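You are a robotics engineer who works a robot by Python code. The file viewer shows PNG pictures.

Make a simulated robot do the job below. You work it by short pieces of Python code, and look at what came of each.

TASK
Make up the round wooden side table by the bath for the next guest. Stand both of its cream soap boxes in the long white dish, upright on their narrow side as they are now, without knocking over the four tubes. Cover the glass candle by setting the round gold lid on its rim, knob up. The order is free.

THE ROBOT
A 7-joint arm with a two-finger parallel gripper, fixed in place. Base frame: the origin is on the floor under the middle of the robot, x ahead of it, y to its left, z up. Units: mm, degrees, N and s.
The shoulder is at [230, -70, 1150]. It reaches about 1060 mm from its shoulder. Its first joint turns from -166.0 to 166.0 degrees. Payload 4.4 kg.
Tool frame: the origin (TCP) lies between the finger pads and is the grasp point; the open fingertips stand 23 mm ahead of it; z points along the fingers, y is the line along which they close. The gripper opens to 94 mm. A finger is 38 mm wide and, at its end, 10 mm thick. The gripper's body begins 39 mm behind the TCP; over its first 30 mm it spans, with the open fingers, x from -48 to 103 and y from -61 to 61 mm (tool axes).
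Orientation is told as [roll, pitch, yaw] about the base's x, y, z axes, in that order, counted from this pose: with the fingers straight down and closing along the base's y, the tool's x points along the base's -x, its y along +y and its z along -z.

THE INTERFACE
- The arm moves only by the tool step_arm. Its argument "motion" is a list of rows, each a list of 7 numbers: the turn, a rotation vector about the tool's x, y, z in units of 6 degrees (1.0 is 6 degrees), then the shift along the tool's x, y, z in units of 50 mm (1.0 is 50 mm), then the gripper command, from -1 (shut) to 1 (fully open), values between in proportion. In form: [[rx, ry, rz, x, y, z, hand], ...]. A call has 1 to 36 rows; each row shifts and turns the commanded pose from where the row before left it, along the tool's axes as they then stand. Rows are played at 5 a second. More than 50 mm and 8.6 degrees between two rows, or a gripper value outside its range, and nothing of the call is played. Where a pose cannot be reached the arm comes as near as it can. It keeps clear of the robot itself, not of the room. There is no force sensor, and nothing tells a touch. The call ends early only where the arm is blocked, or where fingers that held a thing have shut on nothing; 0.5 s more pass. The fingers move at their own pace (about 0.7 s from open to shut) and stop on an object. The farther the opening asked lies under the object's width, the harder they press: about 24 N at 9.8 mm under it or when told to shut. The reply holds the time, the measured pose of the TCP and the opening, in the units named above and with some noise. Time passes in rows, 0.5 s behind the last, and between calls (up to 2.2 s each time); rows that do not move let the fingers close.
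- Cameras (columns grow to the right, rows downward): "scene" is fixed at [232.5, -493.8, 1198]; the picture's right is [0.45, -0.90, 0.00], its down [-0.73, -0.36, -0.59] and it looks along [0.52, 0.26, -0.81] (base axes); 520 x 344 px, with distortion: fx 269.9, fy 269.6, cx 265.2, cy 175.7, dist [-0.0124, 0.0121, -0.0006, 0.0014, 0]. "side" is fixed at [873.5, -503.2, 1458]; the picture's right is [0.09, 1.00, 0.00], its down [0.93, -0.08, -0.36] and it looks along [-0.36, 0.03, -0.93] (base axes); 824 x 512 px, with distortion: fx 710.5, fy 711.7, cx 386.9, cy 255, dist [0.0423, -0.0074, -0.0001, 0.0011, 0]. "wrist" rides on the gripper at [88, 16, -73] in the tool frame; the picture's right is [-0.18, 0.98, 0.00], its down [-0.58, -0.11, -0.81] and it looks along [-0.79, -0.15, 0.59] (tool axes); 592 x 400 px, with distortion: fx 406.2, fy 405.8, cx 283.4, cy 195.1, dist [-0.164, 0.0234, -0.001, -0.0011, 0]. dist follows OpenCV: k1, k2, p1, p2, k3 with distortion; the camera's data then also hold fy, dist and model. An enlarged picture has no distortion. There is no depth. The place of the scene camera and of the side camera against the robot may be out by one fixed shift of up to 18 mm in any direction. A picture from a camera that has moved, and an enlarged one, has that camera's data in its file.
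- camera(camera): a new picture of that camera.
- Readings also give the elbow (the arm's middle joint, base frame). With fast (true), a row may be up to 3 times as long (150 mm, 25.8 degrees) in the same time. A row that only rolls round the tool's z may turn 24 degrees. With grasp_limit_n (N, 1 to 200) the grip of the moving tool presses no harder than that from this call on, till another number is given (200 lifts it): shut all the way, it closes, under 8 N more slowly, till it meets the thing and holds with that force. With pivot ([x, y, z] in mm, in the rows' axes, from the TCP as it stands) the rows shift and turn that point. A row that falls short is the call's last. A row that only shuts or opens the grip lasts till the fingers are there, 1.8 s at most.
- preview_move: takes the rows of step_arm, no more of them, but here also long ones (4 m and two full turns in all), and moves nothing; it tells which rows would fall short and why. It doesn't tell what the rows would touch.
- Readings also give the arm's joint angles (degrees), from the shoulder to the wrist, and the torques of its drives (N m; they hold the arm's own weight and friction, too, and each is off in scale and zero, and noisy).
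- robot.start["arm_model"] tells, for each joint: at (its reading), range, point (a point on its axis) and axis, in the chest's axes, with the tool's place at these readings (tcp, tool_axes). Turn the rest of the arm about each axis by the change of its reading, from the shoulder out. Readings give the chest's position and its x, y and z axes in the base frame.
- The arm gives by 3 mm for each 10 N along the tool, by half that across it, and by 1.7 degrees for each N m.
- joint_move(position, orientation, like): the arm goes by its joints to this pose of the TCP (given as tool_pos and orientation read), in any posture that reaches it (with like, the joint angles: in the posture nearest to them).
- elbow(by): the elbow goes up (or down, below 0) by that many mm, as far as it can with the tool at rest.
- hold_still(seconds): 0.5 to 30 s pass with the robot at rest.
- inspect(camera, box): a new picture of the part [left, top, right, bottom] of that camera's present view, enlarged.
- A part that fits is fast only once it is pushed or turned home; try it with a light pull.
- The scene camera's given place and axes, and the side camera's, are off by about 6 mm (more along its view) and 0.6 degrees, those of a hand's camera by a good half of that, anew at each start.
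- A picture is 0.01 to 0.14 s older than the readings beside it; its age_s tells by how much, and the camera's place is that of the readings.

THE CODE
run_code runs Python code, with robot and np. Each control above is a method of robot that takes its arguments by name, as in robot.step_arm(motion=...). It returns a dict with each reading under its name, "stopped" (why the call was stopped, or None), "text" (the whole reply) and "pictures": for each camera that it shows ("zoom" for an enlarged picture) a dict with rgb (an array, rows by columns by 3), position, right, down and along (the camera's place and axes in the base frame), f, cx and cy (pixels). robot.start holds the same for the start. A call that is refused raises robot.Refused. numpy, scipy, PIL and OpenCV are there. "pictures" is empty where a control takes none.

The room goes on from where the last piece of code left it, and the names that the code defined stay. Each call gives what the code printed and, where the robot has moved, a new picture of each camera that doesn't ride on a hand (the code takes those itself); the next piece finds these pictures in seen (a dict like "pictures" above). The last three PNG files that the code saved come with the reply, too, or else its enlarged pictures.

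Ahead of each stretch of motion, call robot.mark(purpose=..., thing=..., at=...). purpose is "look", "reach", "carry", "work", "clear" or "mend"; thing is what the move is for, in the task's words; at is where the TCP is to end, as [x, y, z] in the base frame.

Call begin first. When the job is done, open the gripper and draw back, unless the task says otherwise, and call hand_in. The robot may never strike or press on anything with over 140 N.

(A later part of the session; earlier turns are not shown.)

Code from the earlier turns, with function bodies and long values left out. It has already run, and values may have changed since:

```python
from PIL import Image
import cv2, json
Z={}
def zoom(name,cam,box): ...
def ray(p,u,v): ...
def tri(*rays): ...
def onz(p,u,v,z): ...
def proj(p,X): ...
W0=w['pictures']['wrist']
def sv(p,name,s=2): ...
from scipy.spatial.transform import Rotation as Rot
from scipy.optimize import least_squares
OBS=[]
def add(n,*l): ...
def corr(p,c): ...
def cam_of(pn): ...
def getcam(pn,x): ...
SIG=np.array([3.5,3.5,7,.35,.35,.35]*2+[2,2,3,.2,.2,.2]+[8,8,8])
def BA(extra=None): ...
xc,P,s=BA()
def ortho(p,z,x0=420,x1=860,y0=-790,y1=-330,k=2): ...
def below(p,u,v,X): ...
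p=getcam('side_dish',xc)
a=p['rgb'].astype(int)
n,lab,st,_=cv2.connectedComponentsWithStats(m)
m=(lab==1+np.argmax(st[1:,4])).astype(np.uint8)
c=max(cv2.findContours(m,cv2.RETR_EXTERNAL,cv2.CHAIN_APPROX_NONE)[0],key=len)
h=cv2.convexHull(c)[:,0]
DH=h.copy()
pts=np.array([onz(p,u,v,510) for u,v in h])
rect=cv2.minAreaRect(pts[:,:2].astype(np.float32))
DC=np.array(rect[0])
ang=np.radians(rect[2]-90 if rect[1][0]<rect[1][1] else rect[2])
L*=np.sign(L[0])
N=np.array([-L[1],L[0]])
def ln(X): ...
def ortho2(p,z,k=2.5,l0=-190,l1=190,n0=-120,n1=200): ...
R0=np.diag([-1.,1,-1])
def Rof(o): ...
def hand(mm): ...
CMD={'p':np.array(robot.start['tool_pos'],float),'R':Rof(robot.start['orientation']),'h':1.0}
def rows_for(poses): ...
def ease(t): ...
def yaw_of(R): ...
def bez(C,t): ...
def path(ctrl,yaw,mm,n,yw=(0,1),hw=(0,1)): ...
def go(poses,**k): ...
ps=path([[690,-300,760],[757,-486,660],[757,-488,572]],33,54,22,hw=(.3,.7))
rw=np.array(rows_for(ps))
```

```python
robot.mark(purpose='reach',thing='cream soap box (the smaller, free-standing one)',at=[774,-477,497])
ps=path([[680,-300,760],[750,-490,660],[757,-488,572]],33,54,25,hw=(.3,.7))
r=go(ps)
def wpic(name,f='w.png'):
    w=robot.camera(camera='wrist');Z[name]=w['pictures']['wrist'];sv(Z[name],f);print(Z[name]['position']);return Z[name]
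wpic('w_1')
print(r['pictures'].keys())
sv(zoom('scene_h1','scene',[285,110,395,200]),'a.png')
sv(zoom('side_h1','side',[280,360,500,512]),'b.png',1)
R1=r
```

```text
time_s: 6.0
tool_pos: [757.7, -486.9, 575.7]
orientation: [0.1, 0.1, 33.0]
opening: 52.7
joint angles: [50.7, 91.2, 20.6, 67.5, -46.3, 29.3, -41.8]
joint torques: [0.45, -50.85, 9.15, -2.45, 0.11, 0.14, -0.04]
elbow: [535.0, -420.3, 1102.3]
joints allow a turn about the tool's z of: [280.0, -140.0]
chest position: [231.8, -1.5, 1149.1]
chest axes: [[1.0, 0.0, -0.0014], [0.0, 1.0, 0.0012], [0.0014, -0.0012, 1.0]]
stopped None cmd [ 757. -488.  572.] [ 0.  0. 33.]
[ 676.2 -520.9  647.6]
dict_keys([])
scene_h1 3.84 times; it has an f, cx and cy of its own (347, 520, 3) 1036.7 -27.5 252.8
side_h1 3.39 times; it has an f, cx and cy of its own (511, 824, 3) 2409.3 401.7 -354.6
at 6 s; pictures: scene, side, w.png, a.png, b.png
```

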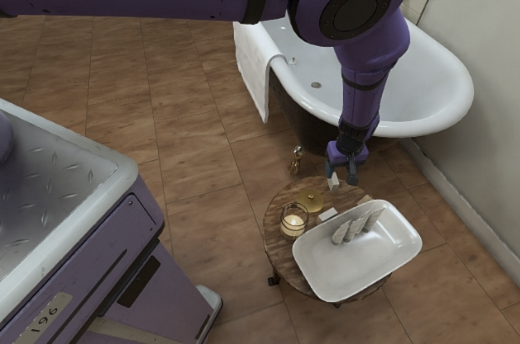

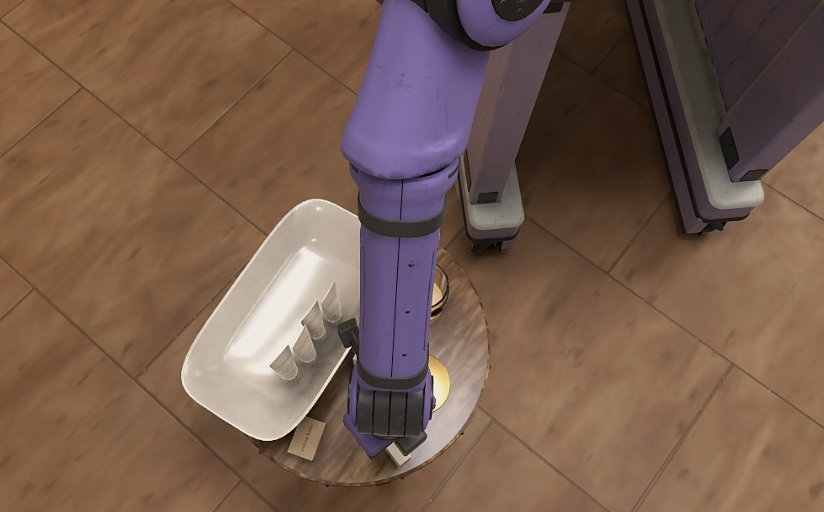

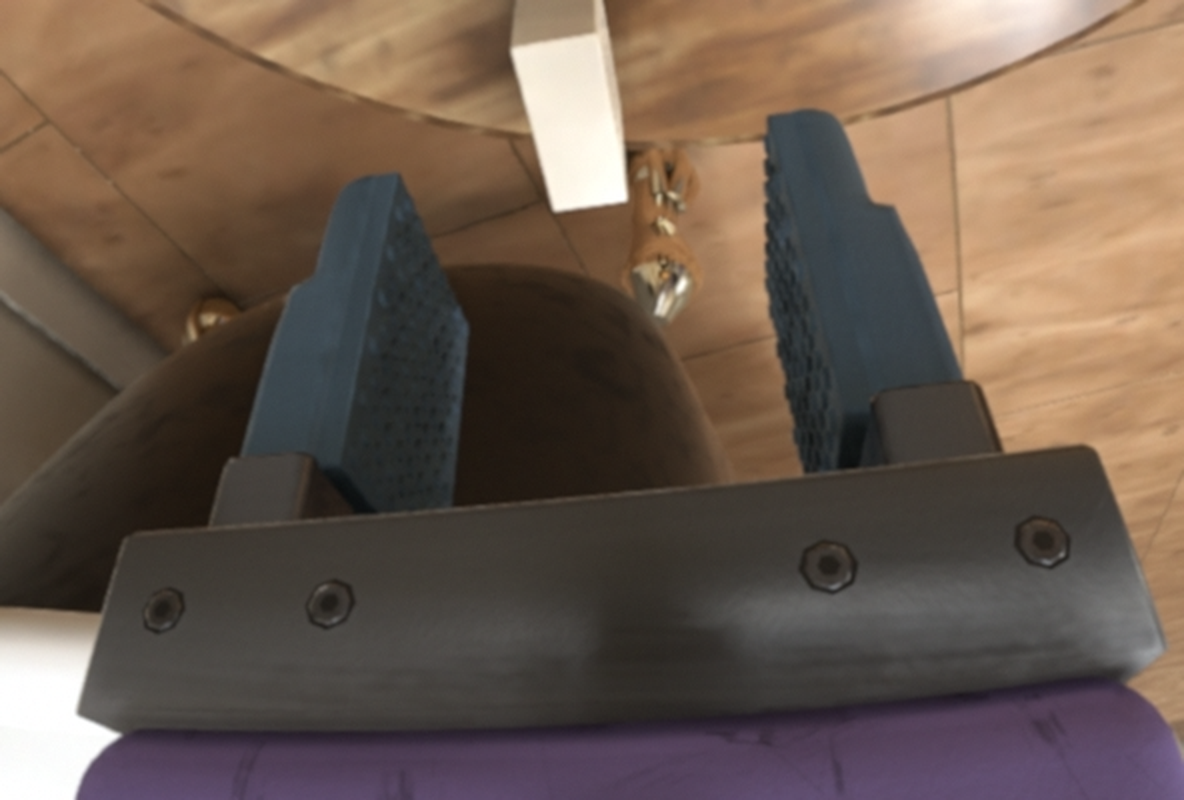

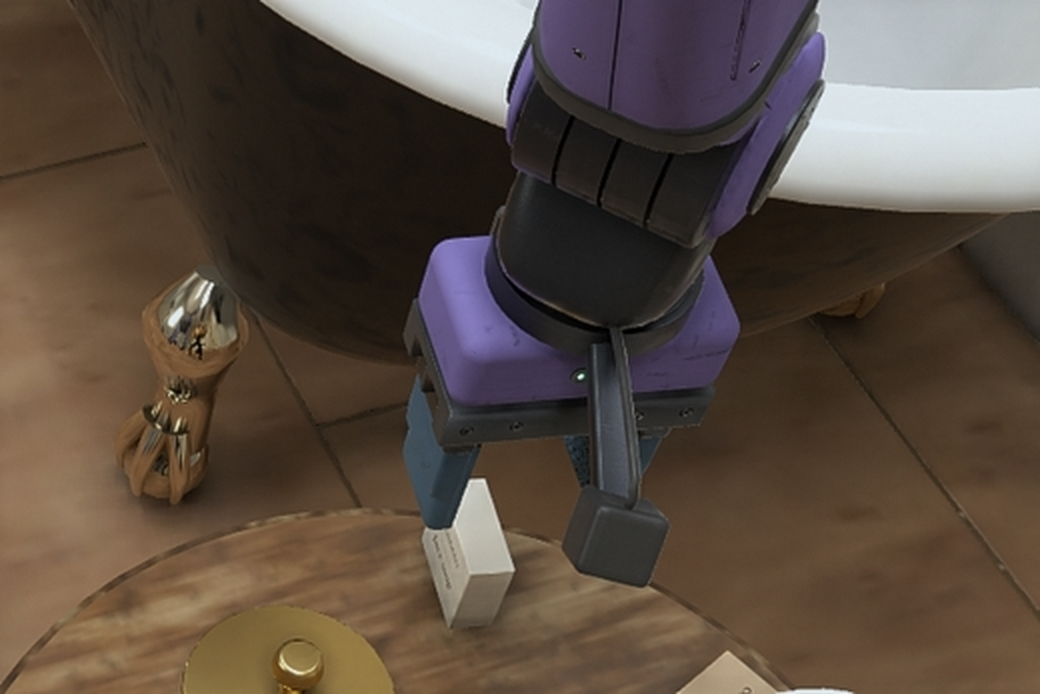

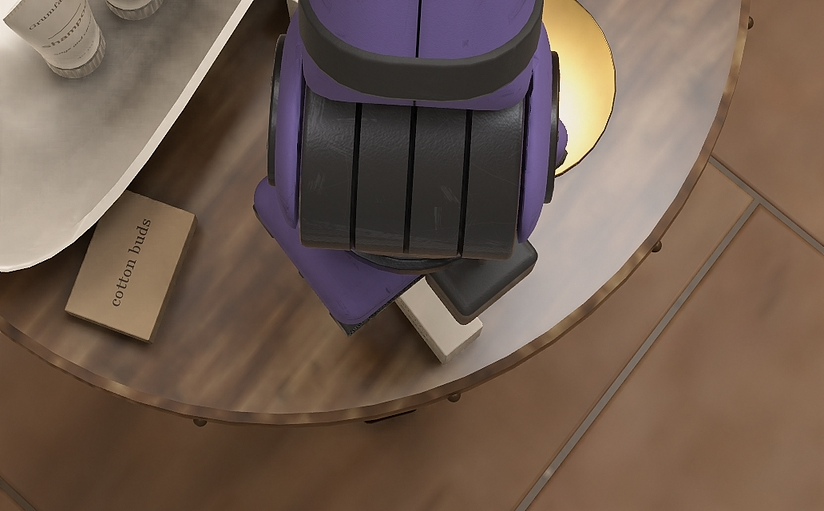

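```python
def h2(u,v): return (u/2-.25,v/2-.25)
for n,uv in dict(b2_1=(511,48),b2_0=(599,34),b2_2=(555,212),b2_3=(627,200)).items(): add(n,('w_1',*h2(*uv)))
Z['w_0']=W0
def avgpose(name):
    # tool pose from the wrist camera's data
    p=Z[name];A=np.stack([p['right'],p['down'],p['along']],1);R=A@AT.T;return p['position']-R@PT,R
Ra=Rof(robot.start['orientation']);Rb=Rof(R1['orientation'])
print(Ra.T@(robot.start['pictures']['wrist']['position']-robot.start['tool_pos']),Ra.T@(W0['position']-robot.start['tool_pos']),Rb.T@(Z['w_1']['position']-R1['tool_pos']))
for i in range(3):
    w=robot.camera(camera='wrist');print(w['pictures']['wrist']['position'],w['pictures']['wrist']['along']*100,w.keys())
POSE={'w_0':(np.array(robot.start['tool_pos']),Ra),'scene_hand':(np.array(robot.start['tool_pos']),Ra),'w_1':(np.array(R1['tool_pos']),Rb),'scene_h1':(np.array(R1['tool_pos']),Rb)}
TOBS=[]
for pn,l in {'w_1':[(163,609),(330,603),(829,566),(1042,541)],'scene_h1':[(687,411),(639,415),(517,426),(466,429)],'scene_hand':[(574,513),(539,499),(459,467),(427,455)]}.items():
    for i,uv in enumerate(l): TOBS.append((pn,('s',i),h2(*uv),1.5))
for pn,op,l in [('w_0',93.9,[(274,196),(912,98),(364,345),(886,268)]),('w_1',52.7,[(398,174),(768,116),(468,322),(767,278)])]:
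    for (sx,sy),uv in zip([(1,-1),(1,1),(-1,-1),(-1,1)],l): TOBS.append((pn,('f',sx,sy,op),h2(*uv),4))
PT=np.array([88,16,-73.])
def BA2():
    names=sorted({o[0] for o in OBS})
    X0=[tri(*[ray(Z[o[1]],o[2],o[3]) for o in OBS if o[0]==n])[0] for n in names]
    t0=np.array([25,-45,20,40,15,0,22.]);ts=np.array([20,20,20,20,3,.7,1.5])
    def f(x):
        t=x[21:28];P=dict(zip(names,x[28:].reshape(-1,3)));cams={pn:getcam(pn,x) for pn in {o[1] for o in OBS}|set(POSE)}
        r=[x[:21]/SIG,(t-t0)/ts]
        for n,pn,u,v in OBS:
            s=4 if n[:3] in('cap','rim','lid','kno') else 1.2
            r.append((proj(cams[pn],P[n])[0]-[u,v])/s)
        for pn,k,uv,s in TOBS:
            T=np.array([t[0],[-t[3],-t[2],t[2],t[3]][k[1]],t[1]]) if k[0]=='s' else np.array([k[1]*t[4],k[2]*(k[3]/2+t[5]),t[6]])
            p,R=POSE[pn]
            if pn[0]=='w': p=Z[pn]['position']-R@PT
            r.append((proj(cams[pn],p+R@T)[0]-uv)/s)
        tz=np.array([P[f't_{i}'][2] for i in range(8)]);r.append((tz-tz.mean())/.7)
        for b in('b1','b2'):
            tz=np.array([P[f'{b}_{i}'][2] for i in range(4)]);r.append((tz-tz.mean())/.2)
        return np.concatenate(r)
    s=least_squares(f,np.r_[np.zeros(21),t0,np.ravel(X0)])
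    sd=np.sqrt(np.diag(np.linalg.inv(s.jac.T@s.jac)))
    print('cost',s.cost,'tool',s.x[21:28],'sd',sd[28:].reshape(-1,3)[[0,4]])
    return s.x[:21],dict(zip(names,s.x[28:].reshape(-1,3))),s
P0=P;xc0=xc
xa,Pa,_=BA();print(xa,Pa['b2_0'],Pa['b1_0'])
xc,P,s=BA2();print(xc)
for n in P: print(n,P[n],P[n]-P0[n])
```

```text
[ 87.3  17.3 -72.7] [ 87.3  17.3 -72.7] [ 87.   16.  -71.7]
[ 676.2 -520.9  647.6] [ 74.5  30.7 -59.3] dict_keys(['stopped', 'text', 'taken', 'pictures'])
[ 676.2 -520.9  647.6] [ 74.5  30.7 -59.3] dict_keys(['stopped', 'text', 'taken', 'pictures'])
[ 676.2 -520.9  647.6] [ 74.5  30.7 -59.3] dict_keys(['stopped', 'text', 'taken', 'pictures'])
[ 1.6 -0.1 -2.9 -0.   0.4  0.   1.4  1.   2.2 -0.2  0.3 -0.3  0.  -0.
 -0.4 -0.  -0.   0.   2.5  0.4 -1.6] [ 754.3 -481.5  491.3] [ 625.3 -476.4  499.2]
cost 12.937142821763578 tool [ 24.  -47.3  21.7  39.6  17.3   0.4  22.3] sd [[1.6 0.9 2.6]
 [1.7 0.9 2.6]]
[ 2.  -0.1  0.   0.   0.3  0.1  2.4  1.2  5.6 -0.   0.5 -0.5 -3.8  1.5
  0.4  0.  -0.1  0.   5.3 -1.2 -9.5]
b1_0 [ 629.3 -480.   499.8] [ 7.9 -2.9 -5.1]
b1_1 [ 618.4 -496.8  499.8] [ 7.9 -2.8 -5.1]
b1_2 [ 662.7 -525.9  499.9] [ 7.6 -2.5 -5. ]
b1_3 [ 673.9 -508.8  499.9] [ 7.6 -2.6 -5. ]
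b2_0 [ 756.8 -485.   492.7] [ 7.  -2.7 -4.4]
b2_1 [ 766.7 -500.4  492.6] [ 6.9 -2.7 -4.4]
b2_2 [ 805.4 -475.4  492.7] [ 6.6 -2.8 -4.4]
b2_3 [ 795.4 -460.2  492.7] [ 6.7 -3.  -4.4]
cap0 [ 593.5 -549.4  466.5] [ 8.2 -2.4 -4.6]
cap3 [ 669.9 -615.   466.6] [ 7.7 -1.9 -4.1]
cb0 [ 740.4 -569.1  467.7] [ 7.2 -2.2 -4.1]
cb1 [ 787.6 -589.9  467. ] [ 6.8 -2.  -3.8]
knob [ 695.4 -437.1  476.6] [ 7.4 -3.2 -4.8]
lid [ 695.6 -437.1  451.9] [ 7.5 -3.3 -4.5]
rim [ 580.2 -424.9  546.5] [ 8.  -3.2 -6.1]
t_0 [ 579.4 -540.1  584.4] [ 8.  -2.3 -6. ]
t_1 [ 607.6 -558.8  584.4] [ 7.8 -2.1 -6. ]
t_2 [ 602.7 -563.3  584.4] [ 7.9 -2.1 -6. ]
t_3 [ 629.1 -585.7  584.2] [ 7.7 -1.9 -5.9]
t_4 [ 632.6 -579.9  584.5] [ 7.7 -2.  -5.9]
t_5 [ 661.9 -597.8  584.4] [ 7.5 -1.8 -5.8]
t_6 [ 656.8 -602.6  584.3] [ 7.5 -1.8 -5.8]
t_7 [ 681.4 -626.7  583.9] [ 7.4 -1.6 -5.8]
at 6 s; pictures: none, as the robot has not moved
```

```python
def sync(r,wn=None):
    p=np.array(r['tool_pos'],float)
    if wn: p=(p+Z[wn]['position']-CMD['R']@PT)/2
    print('sync',p-CMD['p']);CMD['p']=p
sync(R1,'w_1')
robot.mark(purpose='reach',thing='cream soap box (the smaller, free-standing one)',at=[781,-480,492])
r=go(path([[778,-481,545],[780.5,-480.3,520],[780.5,-480.3,492]],33,None,8))
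wpic('w_2');R2=r
sv(zoom('scene_h2','scene',[295,140,385,210]),'a.png')
print(proj(getcam('w_2',xc),np.array([P[f'b2_{i}'] for i in range(4)]))*2)
```

```text
sync [1.2 1.4 3.2]
time_s: 8.1
tool_pos: [779.6, -479.0, 491.6]
orientation: [0.0, 0.1, 32.8]
opening: 52.7
joint angles: [47.7, 104.3, 23.5, 48.9, -44.2, 33.7, -47.7]
joint torques: [-0.6, -50.89, 7.77, -3.44, 0.14, 0.05, -0.12]
elbow: [538.4, -387.6, 997.3]
joints allow a turn about the tool's z of: [260.0, -130.0]
chest position: [231.9, -1.5, 1149.1]
chest axes: [[1.0, 0.0, -0.0015], [0.0, 1.0, 0.0011], [0.0015, -0.0011, 1.0]]
stopped None cmd [ 780.5 -480.3  492. ] [ 0.  0. 33.]
[ 698.6 -513.2  563.9]
scene_h2 4.94 times; it has an f, cx and cy of its own (347, 520, 3) 1332.5 -109.5 176.5
[[635.1 214.2]
 [482.8 235. ]
 [557.5 440.9]
 [668.4 429. ]]
at 8 s; pictures: scene, side, w.png, a.png
```

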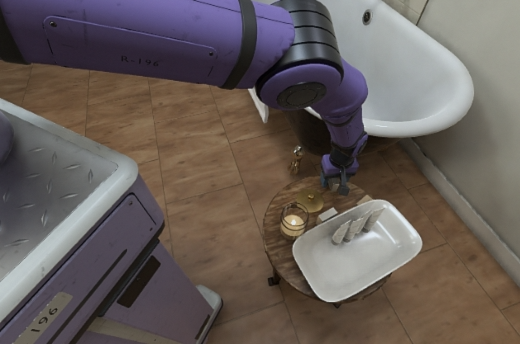

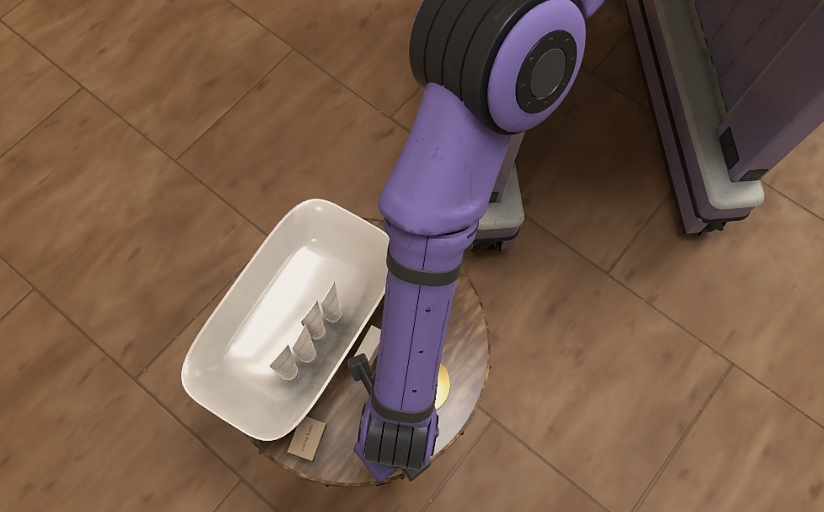

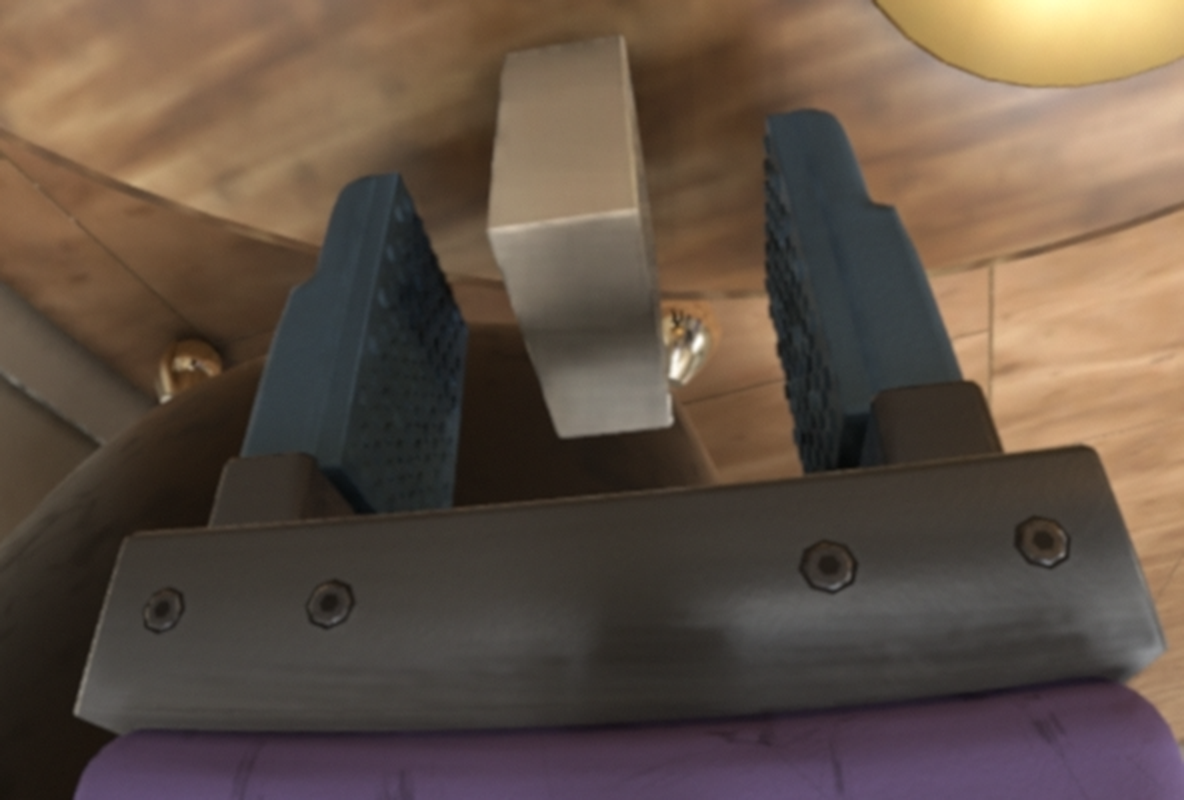

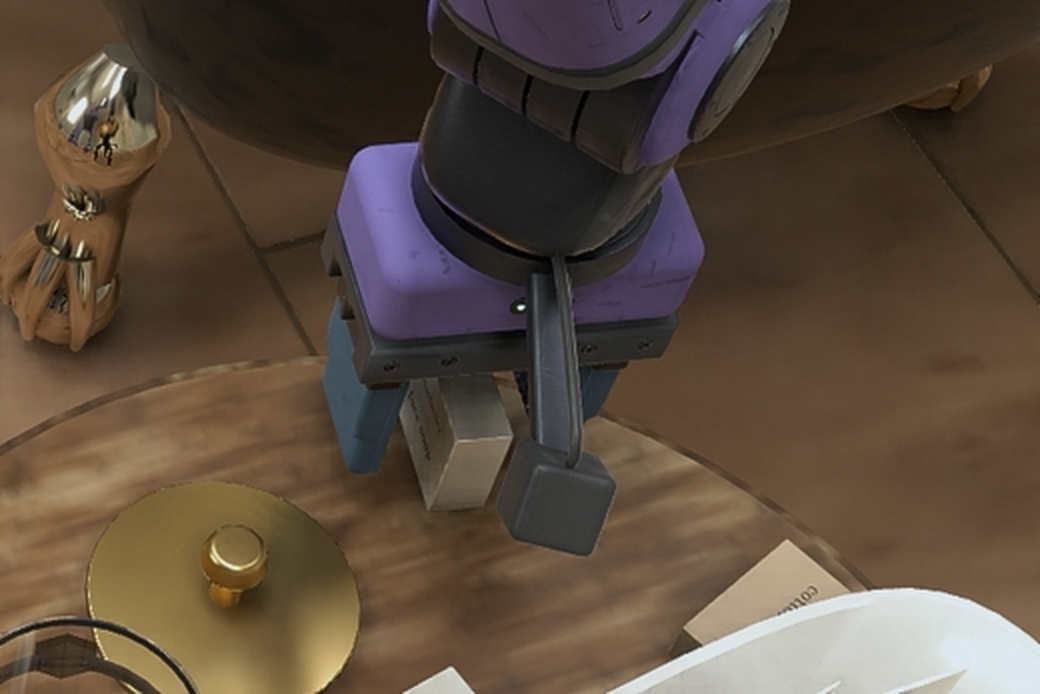

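```python
for n,uv in dict(b2_1=(488,231),b2_0=(638,211),b2_2=(560,439),b2_3=(672,425)).items(): add(n,('w_2',*h2(*uv)))
add('bb2_0',('w_2',*h2(624,35)),('scene_b2',247,161),('scene_h2',*h2(428,511)))
add('bb2_1',('w_2',*h2(505,54)),('scene_b2',281,157),('scene_h2',*h2(485,506)))
POSE['scene_h2']=(np.array(R2['tool_pos']),Rof(R2['orientation']))
for i,uv in enumerate([(646,344),(589,349),(449,361),(391,366)]): TOBS.append(('scene_h2',('s',i),h2(*uv),1.5))
xc,P,s=BA2();print(xc)
def dishframe():
    global DC,L,N,ZR
    ZR=510+P['b1_1'][2]-P0['b1_1'][2]
    p=getcam('side_dish',xc)
    pts=np.array([onz(p,u,v,ZR) for u,v in DH]);rect=cv2.minAreaRect(pts[:,:2].astype(np.float32))
    DC=np.array(rect[0]);ang=np.radians(rect[2]-90 if rect[1][0]<rect[1][1] else rect[2])
    L=np.array([np.cos(ang),np.sin(ang)]);L*=np.sign(L[0]);N=np.array([-L[1],L[0]]);print(rect,ZR)
dishframe()
for n in P: print(n,P[n],ln(P[n]))
for ti,sp,cp in [(0,[(497,227),(520,218),(533,198),(472,220)],[(255,653),(225,645),(285,640),(200,615)]),(6,[(303,480),(328,469),(341,447),(280,474)],[(612,495),(585,487),(645,483)]),(2,[(422,302),(448,291),(460,270)],[(385,613),(355,603),(418,601)])]:
    c=(P[f't_{ti}']+P[f't_{ti+1}'])/2
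    def f(x): return [np.linalg.norm(onz(getcam('side_tubes',xc),*q,x[2])[:2]-x[:2])-x[3] for q in sp]+[np.linalg.norm(onz(getcam('scene_tubes',xc),*h2(*q),x[2])[:2]-x[:2])-x[3] for q in cp]+list((x[:2]-c[:2])*.5)
    o=least_squares(f,[c[0],c[1],457,12]);print(c,o.x,o.fun)
```

```text
cost 16.5232764221111 tool [ 24.3 -47.5  21.6  39.4  17.3   0.4  22.4] sd [[1.3 0.9 1.9]
 [1.2 0.7 1.8]]
[ 2.1 -0.2  0.2  0.   0.3  0.   2.6  1.2  5.6 -0.   0.5 -0.5 -3.9  1.6
  0.3  0.1 -0.   0.1  5.6 -1.6 -9.4]
((591.0764770507812, -602.6534423828125), (189.14627075195312, 336.407958984375), 53.805660247802734) 504.0446890667777
b1_0 [ 629.2 -479.7  498.9] [-41.8 121.8 498.9]
b1_1 [ 618.3 -496.5  498.9] [-40.7 101.7 498.9]
b1_2 [ 662.7 -525.6  499. ] [ 12.3 104.5 499. ]
b1_3 [ 673.9 -508.5  499. ] [ 11.2 124.9 499. ]
b2_0 [ 756.9 -484.6  491.7] [ 64.1 193.2 491.7]
b2_1 [ 766.7 -500.   491.7] [ 81.1 186.6 491.7]
b2_2 [ 805.5 -474.9  491.8] [ 97.6 229.7 491.8]
b2_3 [ 795.4 -459.7  491.7] [ 80.5 236.  491.7]
bb2_0 [ 756.3 -484.5  451.8] [ 63.6 192.9 451.8]
bb2_1 [ 764.9 -500.3  454.3] [ 79.8 185.2 454.3]
cap0 [ 593.5 -549.1  465.5] [-29.7  44.6 465.5]
cap3 [ 669.9 -614.7  465.5] [ 70.7  36.8 465.5]
cb0 [ 740.5 -568.8  466.5] [100.6 115.6 466.5]
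cb1 [ 787.7 -589.5  465.8] [151.  126.7 465.8]
knob [ 695.4 -436.7  475.7] [-13.9 195.5 475.7]
lid [ 695.5 -436.6  450.9] [-13.7 195.7 450.9]
rim [ 580.1 -424.6  545.9] [-114.   137.3  545.9]
t_0 [ 579.3 -540.   583.7] [-46.5  43.7 583.7]
t_1 [ 607.6 -558.7  583.7] [-12.6  45.2 583.7]
t_2 [ 602.7 -563.1  583.7] [-13.9  38.8 583.7]
t_3 [ 629.1 -585.5  583.4] [ 20.6  36.3 583.4]
t_4 [ 632.7 -579.7  583.7] [ 20.   43.1 583.7]
t_5 [ 661.9 -597.6  583.6] [ 54.2  45.9 583.6]
t_6 [ 656.9 -602.4  583.4] [ 53.   39.  583.4]
t_7 [ 681.5 -626.5  583.1] [ 87.1  34.1 583.1]
[ 593.5 -549.3  583.7] [ 593.6 -549.4  464.5   12. ] [-0.1 -0.   0.2  0.1  0.2  0.2 -0.2 -0.4  0.1 -0. ]
[ 669.2 -614.5  583.3] [ 669.6 -614.2  464.3   11.8] [-0.  -0.2  0.1  0.2 -0.1  0.1 -0.2  0.2  0.1]
[ 615.9 -574.3  583.6] [ 616.2 -574.   465.4   11.9] [ 0.1 -0.1  0.1  0.  -0.  -0.1  0.2  0.2]
at 8 s; pictures: none, as the robot has not moved
```

```python
def W(l,n,z): return np.r_[DC+l*L+n*N,z]
YD=np.degrees(np.arctan2(L[1],L[0]));print(YD)
th=np.linspace(0,2*np.pi,40,endpoint=False)
def cyl(c,r,z0,z1): return np.array([[c[0]+r*np.cos(t),c[1]+r*np.sin(t),z] for t in th for z in np.linspace(z0,z1,max(2,int((z1-z0)/5)))])
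OB={}
tp=[]
for i in range(0,8,2):
    a,b=P[f't_{i}'],P[f't_{i+1}'];c=(a+b)/2;u=(b-a)/np.linalg.norm(b-a);v=np.cross([0,0,1],u)
    for s_ in np.linspace(0,1,25):
        for t in th[::2]: q=c+u*(12+5*s_)*np.cos(t)+v*12.5*(1-s_**2)*np.sin(t);tp.append([q[0],q[1],464+120*s_])
OB['tubes']=np.array(tp);OB['candle']=cyl(P['rim'],38,452,547)
OB['lid']=np.r_[cyl(P['lid'],44,452,455),cyl(P['lid'],11,455,484)]
rp=np.array([onz(getcam('side_dish',xc),u,v,ZR) for u,v in DH]);rp=np.concatenate([np.linspace(rp[i-1],rp[i],int(np.linalg.norm(rp[i-1]-rp[i])/3)+2) for i in range(len(rp))])
q=np.array([ln(x) for x in rp])
OB['dish']=np.array([W(a*(1-s_*.36),b*(1-s_*.36),ZR-s_*36) for a,b,_ in q for s_ in (0,.25,.5,.75)])
def boxpts(C,z0): 
    e=np.concatenate([np.linspace(C[i-1],C[i],12) for i in range(4)]);return np.concatenate([np.c_[e[:,:2],np.full(len(e),z)] for z in np.linspace(z0,C[0][2],10)])
OB['b1']=boxpts([P[f'b1_{i}'] for i in range(4)],452)
def parts(op,held=None):
    o=op/2
    d={'body':([-29,-52,-95],[29,52,-39]),'back':([-48,-22,-95],[-29,22,-50]),'cam':([68,-4,-95],[108,36,-53]),'stalk':([29,-5,-105],[88,25,-72]),'wrist':([-48,-48,-220],[48,48,-95])}
    for s_ in(1,-1):
        for nm,t,z0,z1,wx in(('tip',10,5,23,19),('fin',16,-39,5,21)):
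            y=sorted([s_*o,s_*(o+t)]);d[nm+str(s_)]=([-wx,y[0],z0],[wx,y[1],z1])
    if held is not None: d['held']=held
    return d
def clear(poses,held=None,op=None,skip=()):
    res={};prev=(CMD['p'],CMD['R'],CMD['h'])
    for i,(p,R,h) in enumerate(poses):
        for pp in ((p+prev[0])/2,p):
          for on,pts in OB.items():
            if on in skip: continue
            T=(pts-pp)@R
            for pn,(lo,hi) in parts(op or (h+1)*47,held).items():
                d=np.linalg.norm(np.maximum(0,np.maximum(np.array(lo)-T,T-np.array(hi))),axis=1).min()
                if d<res.get(on,(1e9,))[0]: res[on]=(round(float(d),1),pn,i)
        prev=(p,R,h)
    rw=np.array(rows_for(poses));print('max step',np.linalg.norm(rw[:,3:6],axis=1).max()*50,np.linalg.norm(rw[:,:3],axis=1).max()*6,res)
T2=W(-55,-30,504);print(T2)
p0=CMD['p']
ps=path([p0+[0,0,130],p0+[-10,-5,210],T2+[10,5,200],T2+[0,0,150],T2+[0,0,22]],YD,None,22,yw=(.15,.75))
clear(ps,held=([-24,-10,0],[24,10,40]),op=18)
print(robot.preview_move(motion=rows_for(ps))['text'])
```

```text
-36.194339752197266
[ 529.  -594.4  504. ]
max step 34.364237356487884 7.819069179047741 {'tubes': (18.6, 'body', 21), 'candle': (83.2, 'body', 21), 'lid': (30.6, 'tip1', 0), 'dish': (28.2, 'held', 21), 'b1': (48.0, 'cam', 0)}
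every row is in reach
at 8 s; pictures: scene, side
```

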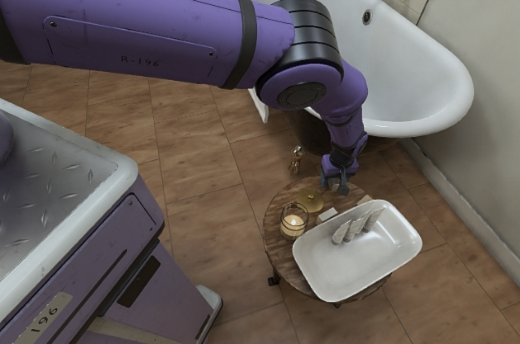

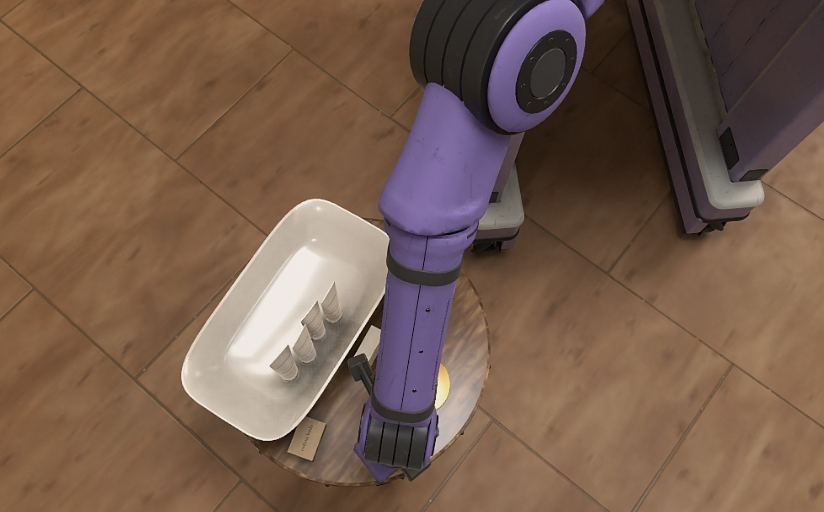

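```python
def grip(mm,**k): return go([(CMD['p'].copy(),CMD['R'].copy(),hand(mm))],**k)
r=grip(0,grasp_limit_n=14);G2=r
wpic('w_3','w3.png')
if 13<r['opening']<22:
    robot.mark(purpose='carry',thing='cream soap box (the smaller one), into the long white dish',at=[round(float(v)) for v in T2])
    ps=path([p0+[0,0,130],p0+[-10,-5,220],T2+[10,5,210],T2+[0,0,150],T2+[0,0,20]],YD,None,22,yw=(.15,.75))
    r=go(ps);R4=r
    wpic('w_4')
    sv(zoom('scene_h4','scene',[290,215,380,295]),'a.png')
    sv(zoom('side_h4','side',[220,200,400,340]),'b.png',1)
```

```text
time_s: 9.6
tool_pos: [779.7, -479.0, 491.6]
orientation: [0.3, 0.2, 32.9]
opening: 18.6
joint angles: [47.6, 104.3, 23.5, 48.7, -44.1, 33.9, -47.8]
joint torques: [0.49, -49.98, 8.21, -3.76, 0.13, 0.05, -0.09]
elbow: [541.9, -384.7, 996.7]
joints allow a turn about the tool's z of: [260.0, -130.0]
chest position: [231.8, -1.5, 1149.1]
chest axes: [[1.0, 0.0, -0.0014], [0.0, 1.0, 0.0011], [0.0014, -0.0011, 1.0]]
stopped None cmd [ 780.5 -480.3  492. ] [ 0.  0. 33.]
[ 698.8 -513.3  564.2]
time_s: 14.4
tool_pos: [526.9, -595.8, 523.1]
orientation: [0.0, -0.1, -35.9]
opening: 18.8
joint angles: [65.0, 91.9, 6.3, 74.8, -25.7, 14.4, -4.4]
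joint torques: [-0.11, -49.58, 3.78, -1.41, 0.08, -0.01, -0.05]
elbow: [431.7, -488.7, 1091.4]
joints allow a turn about the tool's z of: [250.0, -200.0]
chest position: [231.6, -1.8, 1149.1]
chest axes: [[1.0, 0.0, -0.0012], [0.0, 1.0, 0.0014], [0.0012, -0.0014, 1.0]]
stopped None cmd [ 529.  -594.4  524. ] [  0.    0.  -36.2]
[ 466.4 -530.3  594.9]
scene_h4 4.31 times; it has an f, cx and cy of its own (347, 520, 3) 1162.5 -40.9 -169.5
side_h4 3.66 times; it has an f, cx and cy of its own (511, 824, 3) 2599.3 692.8 200.7
at 14 s; pictures: scene, side, w.png, a.png, b.png
```

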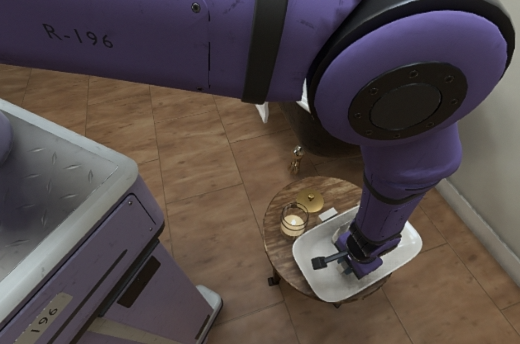

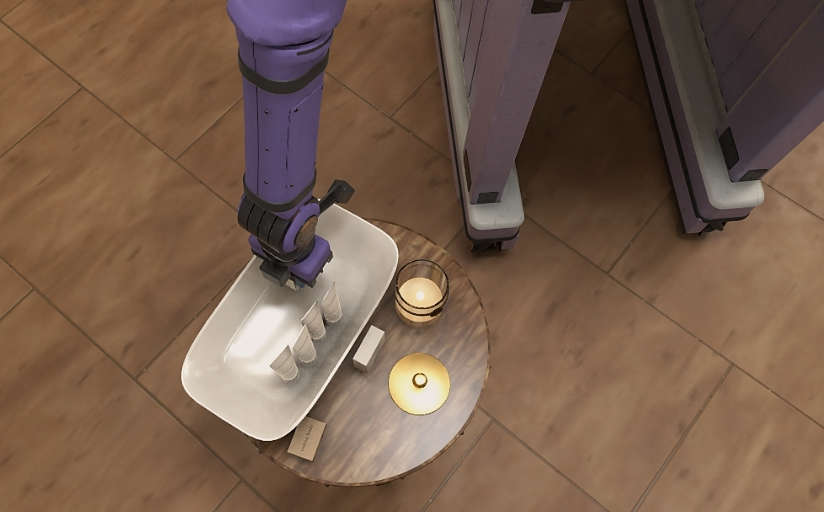

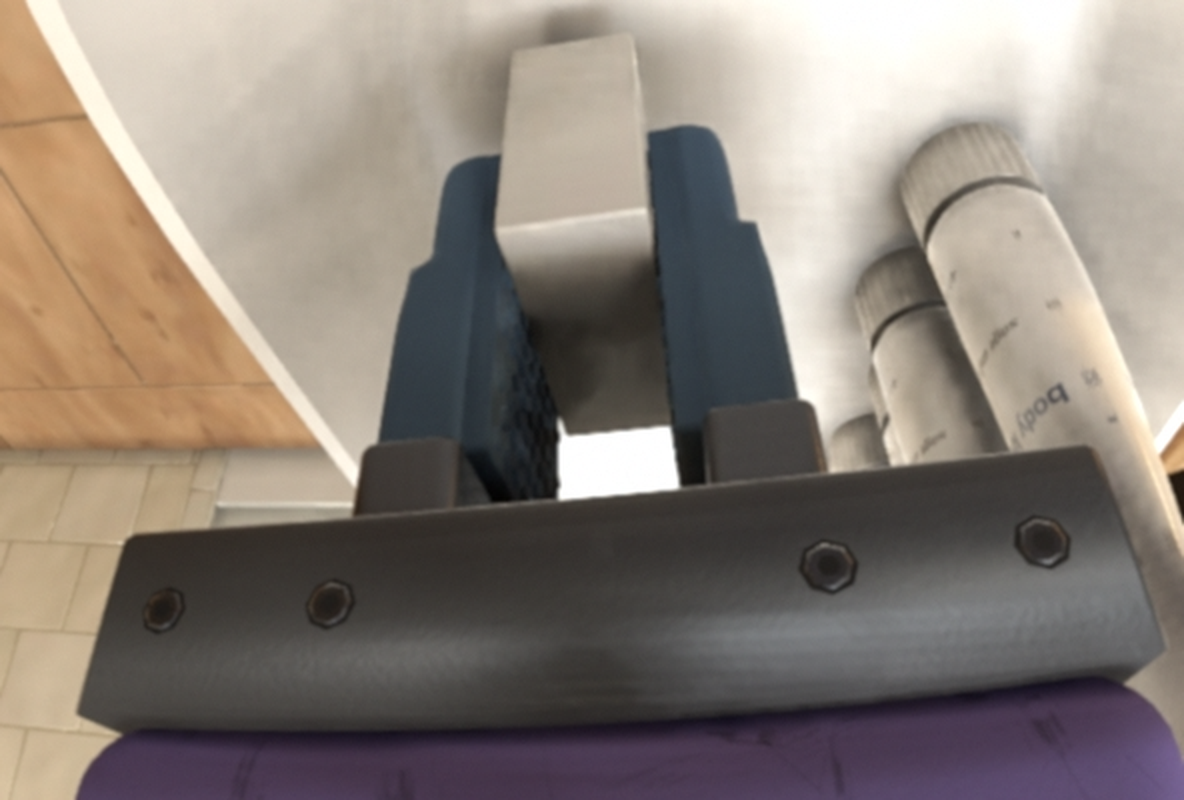

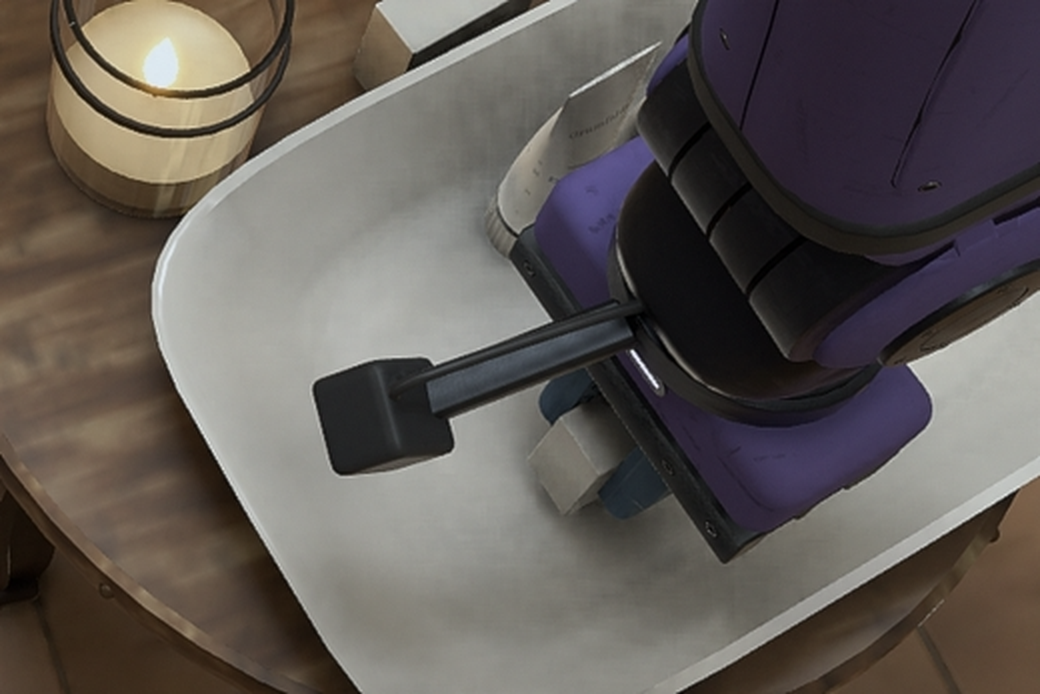

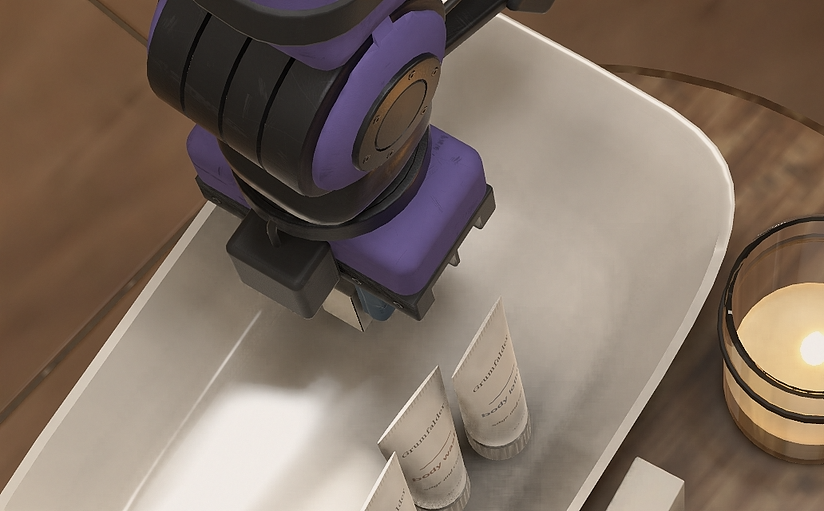

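```python
POSE['scene_h4']=(np.array(R4['tool_pos']),Rof(R4['orientation']))
for i,uv in [(3,(530,268)),(1,(668,467)),(0,(711,528))]: TOBS.append(('scene_h4',('s',i),h2(*uv),1.5))
xc,P,s=BA2();print(xc);dishframe()
for n in ('b1_0','bb2_0','rim','knob','t_0'): print(n,P[n])
for ti,sp,cp,wp in [(0,[(497,227),(520,218),(533,198),(472,220)],[(255,653),(225,645),(285,640),(200,615)],[(975,122),(940,130),(912,157),(1005,131)]),(2,[(422,302),(448,291),(460,270)],[(385,613),(355,603),(418,601)],[(900,249),(870,264)])]:
    c=(P[f't_{ti}']+P[f't_{ti+1}'])/2
    def f(x): return [np.linalg.norm(onz(getcam('side_tubes',xc),*q,x[2])[:2]-x[:2])-x[3] for q in sp]+[np.linalg.norm(onz(getcam('scene_tubes',xc),*h2(*q),x[2])[:2]-x[:2])-x[3] for q in cp]+[np.linalg.norm(onz(getcam('w_4',xc),*h2(*q),x[2])[:2]-x[:2])-x[3] for q in wp]+list((x[:2]-c[:2])*.5)
    o=least_squares(f,[c[0],c[1],457,12]);print(c,o.x,o.fun)
# box bottom corner in hand and its shadow
pc=getcam('w_4',xc);bc=onz(pc,*h2(572,41),523.1-39.6);print(bc)
for z in (455,460,464,468): print(z,proj(pc,[bc[0],bc[1],z])*2)
```

```text
cost 21.664806847947492 tool [ 27.5 -49.7  21.6  39.2  17.9   1.1  23. ] sd [[0.7 0.4 1.7]
 [0.7 0.4 1.5]]
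[ 1.8  0.1 -3.5 -0.1  0.3  0.1  1.9  2.5  4.2  0.2  0.6 -0.4 -4.5  1.7
 -3.3  0.1 -0.   0.1  0.8 -2.8 -8. ]
((587.9119262695312, -604.4441528320312), (189.68215942382812, 337.3462219238281), 53.73854446411133) 505.71315276178103
b1_0 [ 626.3 -481.1  500.6]
bb2_0 [ 753.9 -486.1  453.9]
rim [ 577.  -425.8  547.4]
knob [ 692.7 -438.1  477.6]
t_0 [ 575.9 -541.5  585.1]
[ 590.1 -550.9  585.1] [ 590.3 -550.5  468.2   12.6] [ 0.1 -0.2 -0.5  0.4  0.4  0.4 -0.3 -0.5  0.4  0.3 -1.   0.5  0.1  0.2]
[ 612.6 -576.1  585. ] [ 614.  -576.6  451.7    8.1] [-0.8  0.5  3.8 -1.3 -3.   3.8 -2.8 -0.2  0.7 -0.3]
[ 507.7 -579.1  483.5]
455 [[570.3 -40.4]]
460 [[570.5 -27.9]]
464 [[570.6 -17.5]]
468 [[570.8  -6.6]]
at 14 s; pictures: none, as the robot has not moved
```

```python
r=go(path([CMD['p']+[0,0,-19.5]],YD,None,5));R5=r
wpic('w_5')
sv(zoom('scene_h5','scene',[310,245,370,290]),'a.png')
sv(zoom('side_h5','side',[250,250,350,320]),'b.png',1)
```

```text
time_s: 15.6
tool_pos: [528.0, -595.8, 508.5]
orientation: [-0.1, 0.0, -35.9]
opening: 18.8
joint angles: [64.9, 94.1, 6.4, 72.3, -25.5, 15.0, -4.6]
joint torques: [0.94, -42.09, 4.17, -1.74, -0.09, -0.59, -0.05]
elbow: [430.3, -486.7, 1078.3]
joints allow a turn about the tool's z of: [240.0, -190.0]
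chest position: [231.4, -1.5, 1149.2]
chest axes: [[1.0, 0.0, -0.001], [0.0, 1.0, 0.0011], [0.001, -0.0011, 1.0]]
stopped None cmd [ 529.  -594.4  504.5] [  0.    0.  -36.2]
[ 469.3 -529.8  578.4]
scene_h5 7.65 times; it has an f, cx and cy of its own (347, 520, 3) 2065.8 -313.0 -531.8
side_h5 7.32 times; it has an f, cx and cy of its own (511, 824, 3) 5198.5 1047.1 36.1
at 16 s; pictures: scene, side, w.png, a.png, b.png
```

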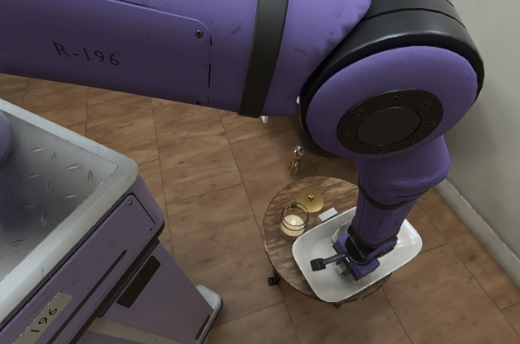

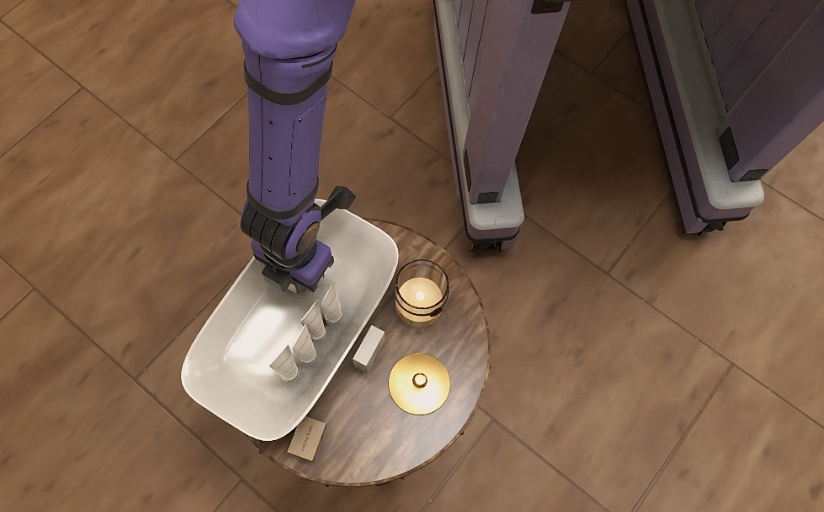

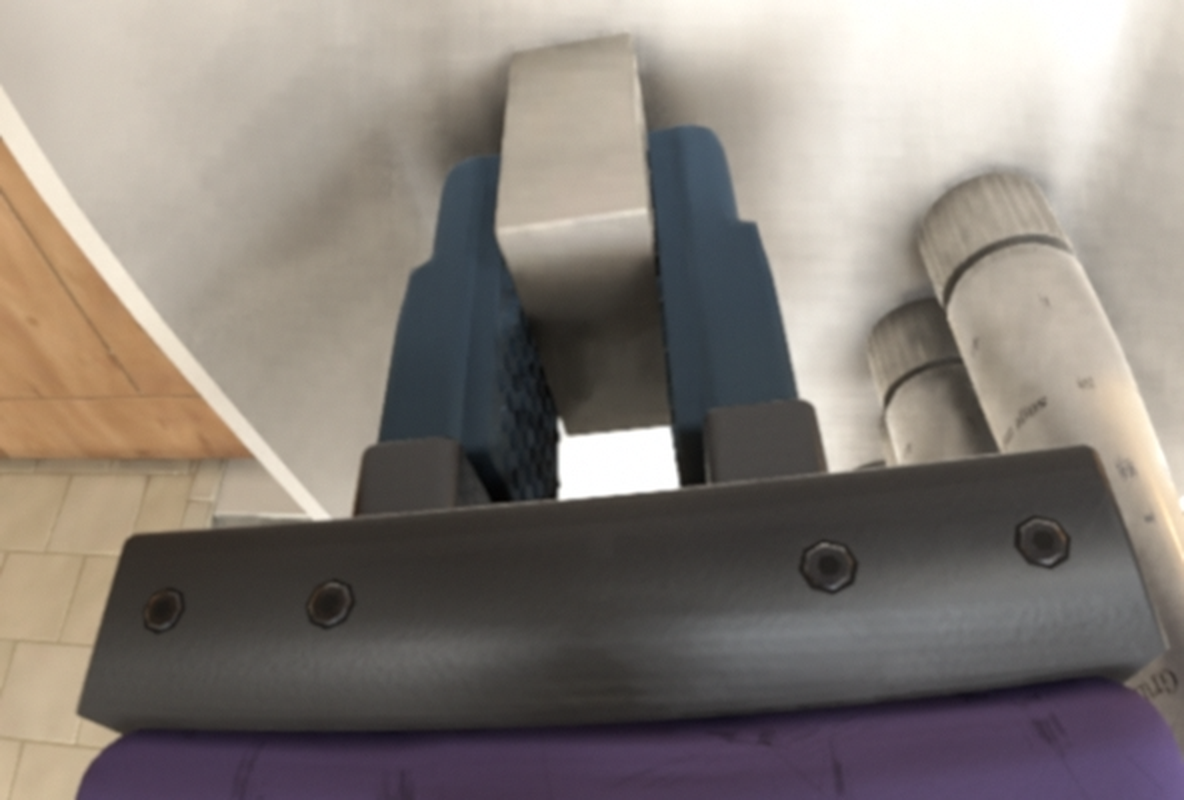

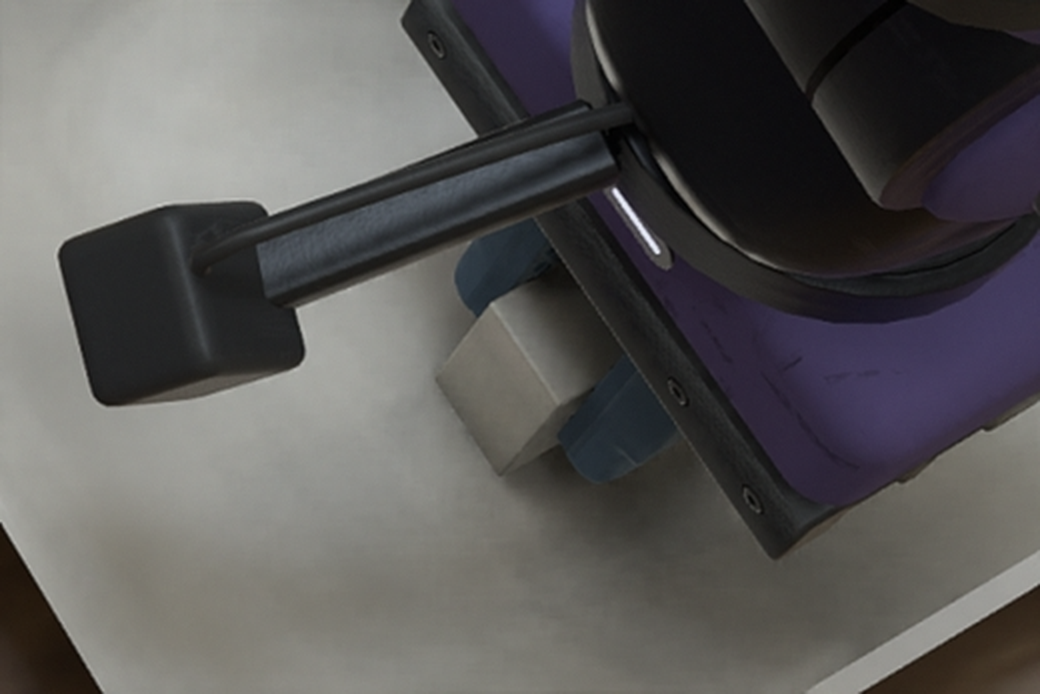

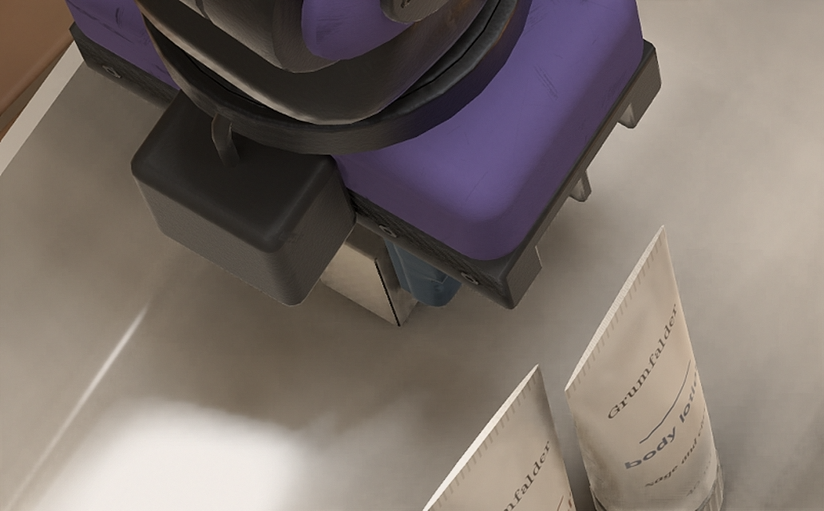

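```python
def rebuild():
    tp=[]
    for i in range(0,8,2):
        a,b=P[f't_{i}'],P[f't_{i+1}'];c=(a+b)/2;u=(b-a)/np.linalg.norm(b-a);v=np.cross([0,0,1],u)
        for s_ in np.linspace(0,1,25):
            for t in th[::2]: q=c+u*(12+5*s_)*np.cos(t)+v*12.5*(1-s_**2)*np.sin(t);tp.append([q[0],q[1],467+119*s_])
    OB['tubes']=np.array(tp);OB['candle']=cyl(P['rim'],38,452,548)
    OB['lid']=np.r_[cyl(P['lid'],44,452,455),cyl(P['lid'],11,455,485)]
    rp=np.array([onz(getcam('side_dish',xc),u,v,ZR) for u,v in DH]);rp=np.concatenate([np.linspace(rp[i-1],rp[i],int(np.linalg.norm(rp[i-1]-rp[i])/3)+2) for i in range(len(rp))])
    q=np.array([ln(x) for x in rp])
    OB['dish']=np.array([W(a*(1-s_*.36),b*(1-s_*.36),ZR-s_*36) for a,b,_ in q for s_ in (0,.25,.5,.75)])
    OB['b1']=boxpts([P[f'b1_{i}'] for i in range(4)],452)
rebuild()
c2=np.array([528.5,-595.5,508]);OB['b2']=boxpts([c2+np.r_[a*23*L+b*9.4*N,0] for a,b in((1,1),(1,-1),(-1,-1),(-1,1))],468)
C1=np.mean([P[f'b1_{i}'] for i in range(4)],0);d1=P['b1_2']+P['b1_3']-P['b1_0']-P['b1_1'];A1=np.degrees(np.arctan2(d1[1],d1[0]));print(C1,A1)
n1=np.array([-np.sin(np.radians(A1)),np.cos(np.radians(A1)),0])
G1=C1+7*n1;G1[2]=502
save=dict(CMD)
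CMD['p']=CMD['p']+[0,0,3];CMD['h']=hand(44)
p0=CMD['p'];H1=G1+3*n1+[0,0,55]
ps=path([p0+[0,0,110],p0+[-5,-5,170],H1+[0,0,130],H1+[0,0,70],H1],A1-90,74,24,yw=(.22,.88),hw=(.4,.7))
clear(ps)
CMD['p'],CMD['R'],CMD['h']=ps[-1]
clear(path([G1],A1-90,None,6))
CMD.update(save)
```

```text
[ 643.1 -504.1  500.6] -33.06952894641219
max step 18.67226505706911 8.204083801602243 {'tubes': (12.3, 'body', 0), 'candle': (8.2, 'fin-1', 23), 'lid': (70.8, 'tip1', 23), 'dish': (11.6, 'tip-1', 0), 'b1': (34.9, 'tip1', 23), 'b2': (11.4, 'tip-1', 2)}
max step 13.260423081553007 2.5119042767323333e-14 {'tubes': (21.0, 'back', 5), 'candle': (7.2, 'fin-1', 5), 'lid': (31.9, 'tip1', 5), 'dish': (2.3, 'fin-1', 5), 'b1': (10.3, 'tip1', 3), 'b2': (100.1, 'back', 5)}
at 16 s; pictures: none, as the robot has not moved
```

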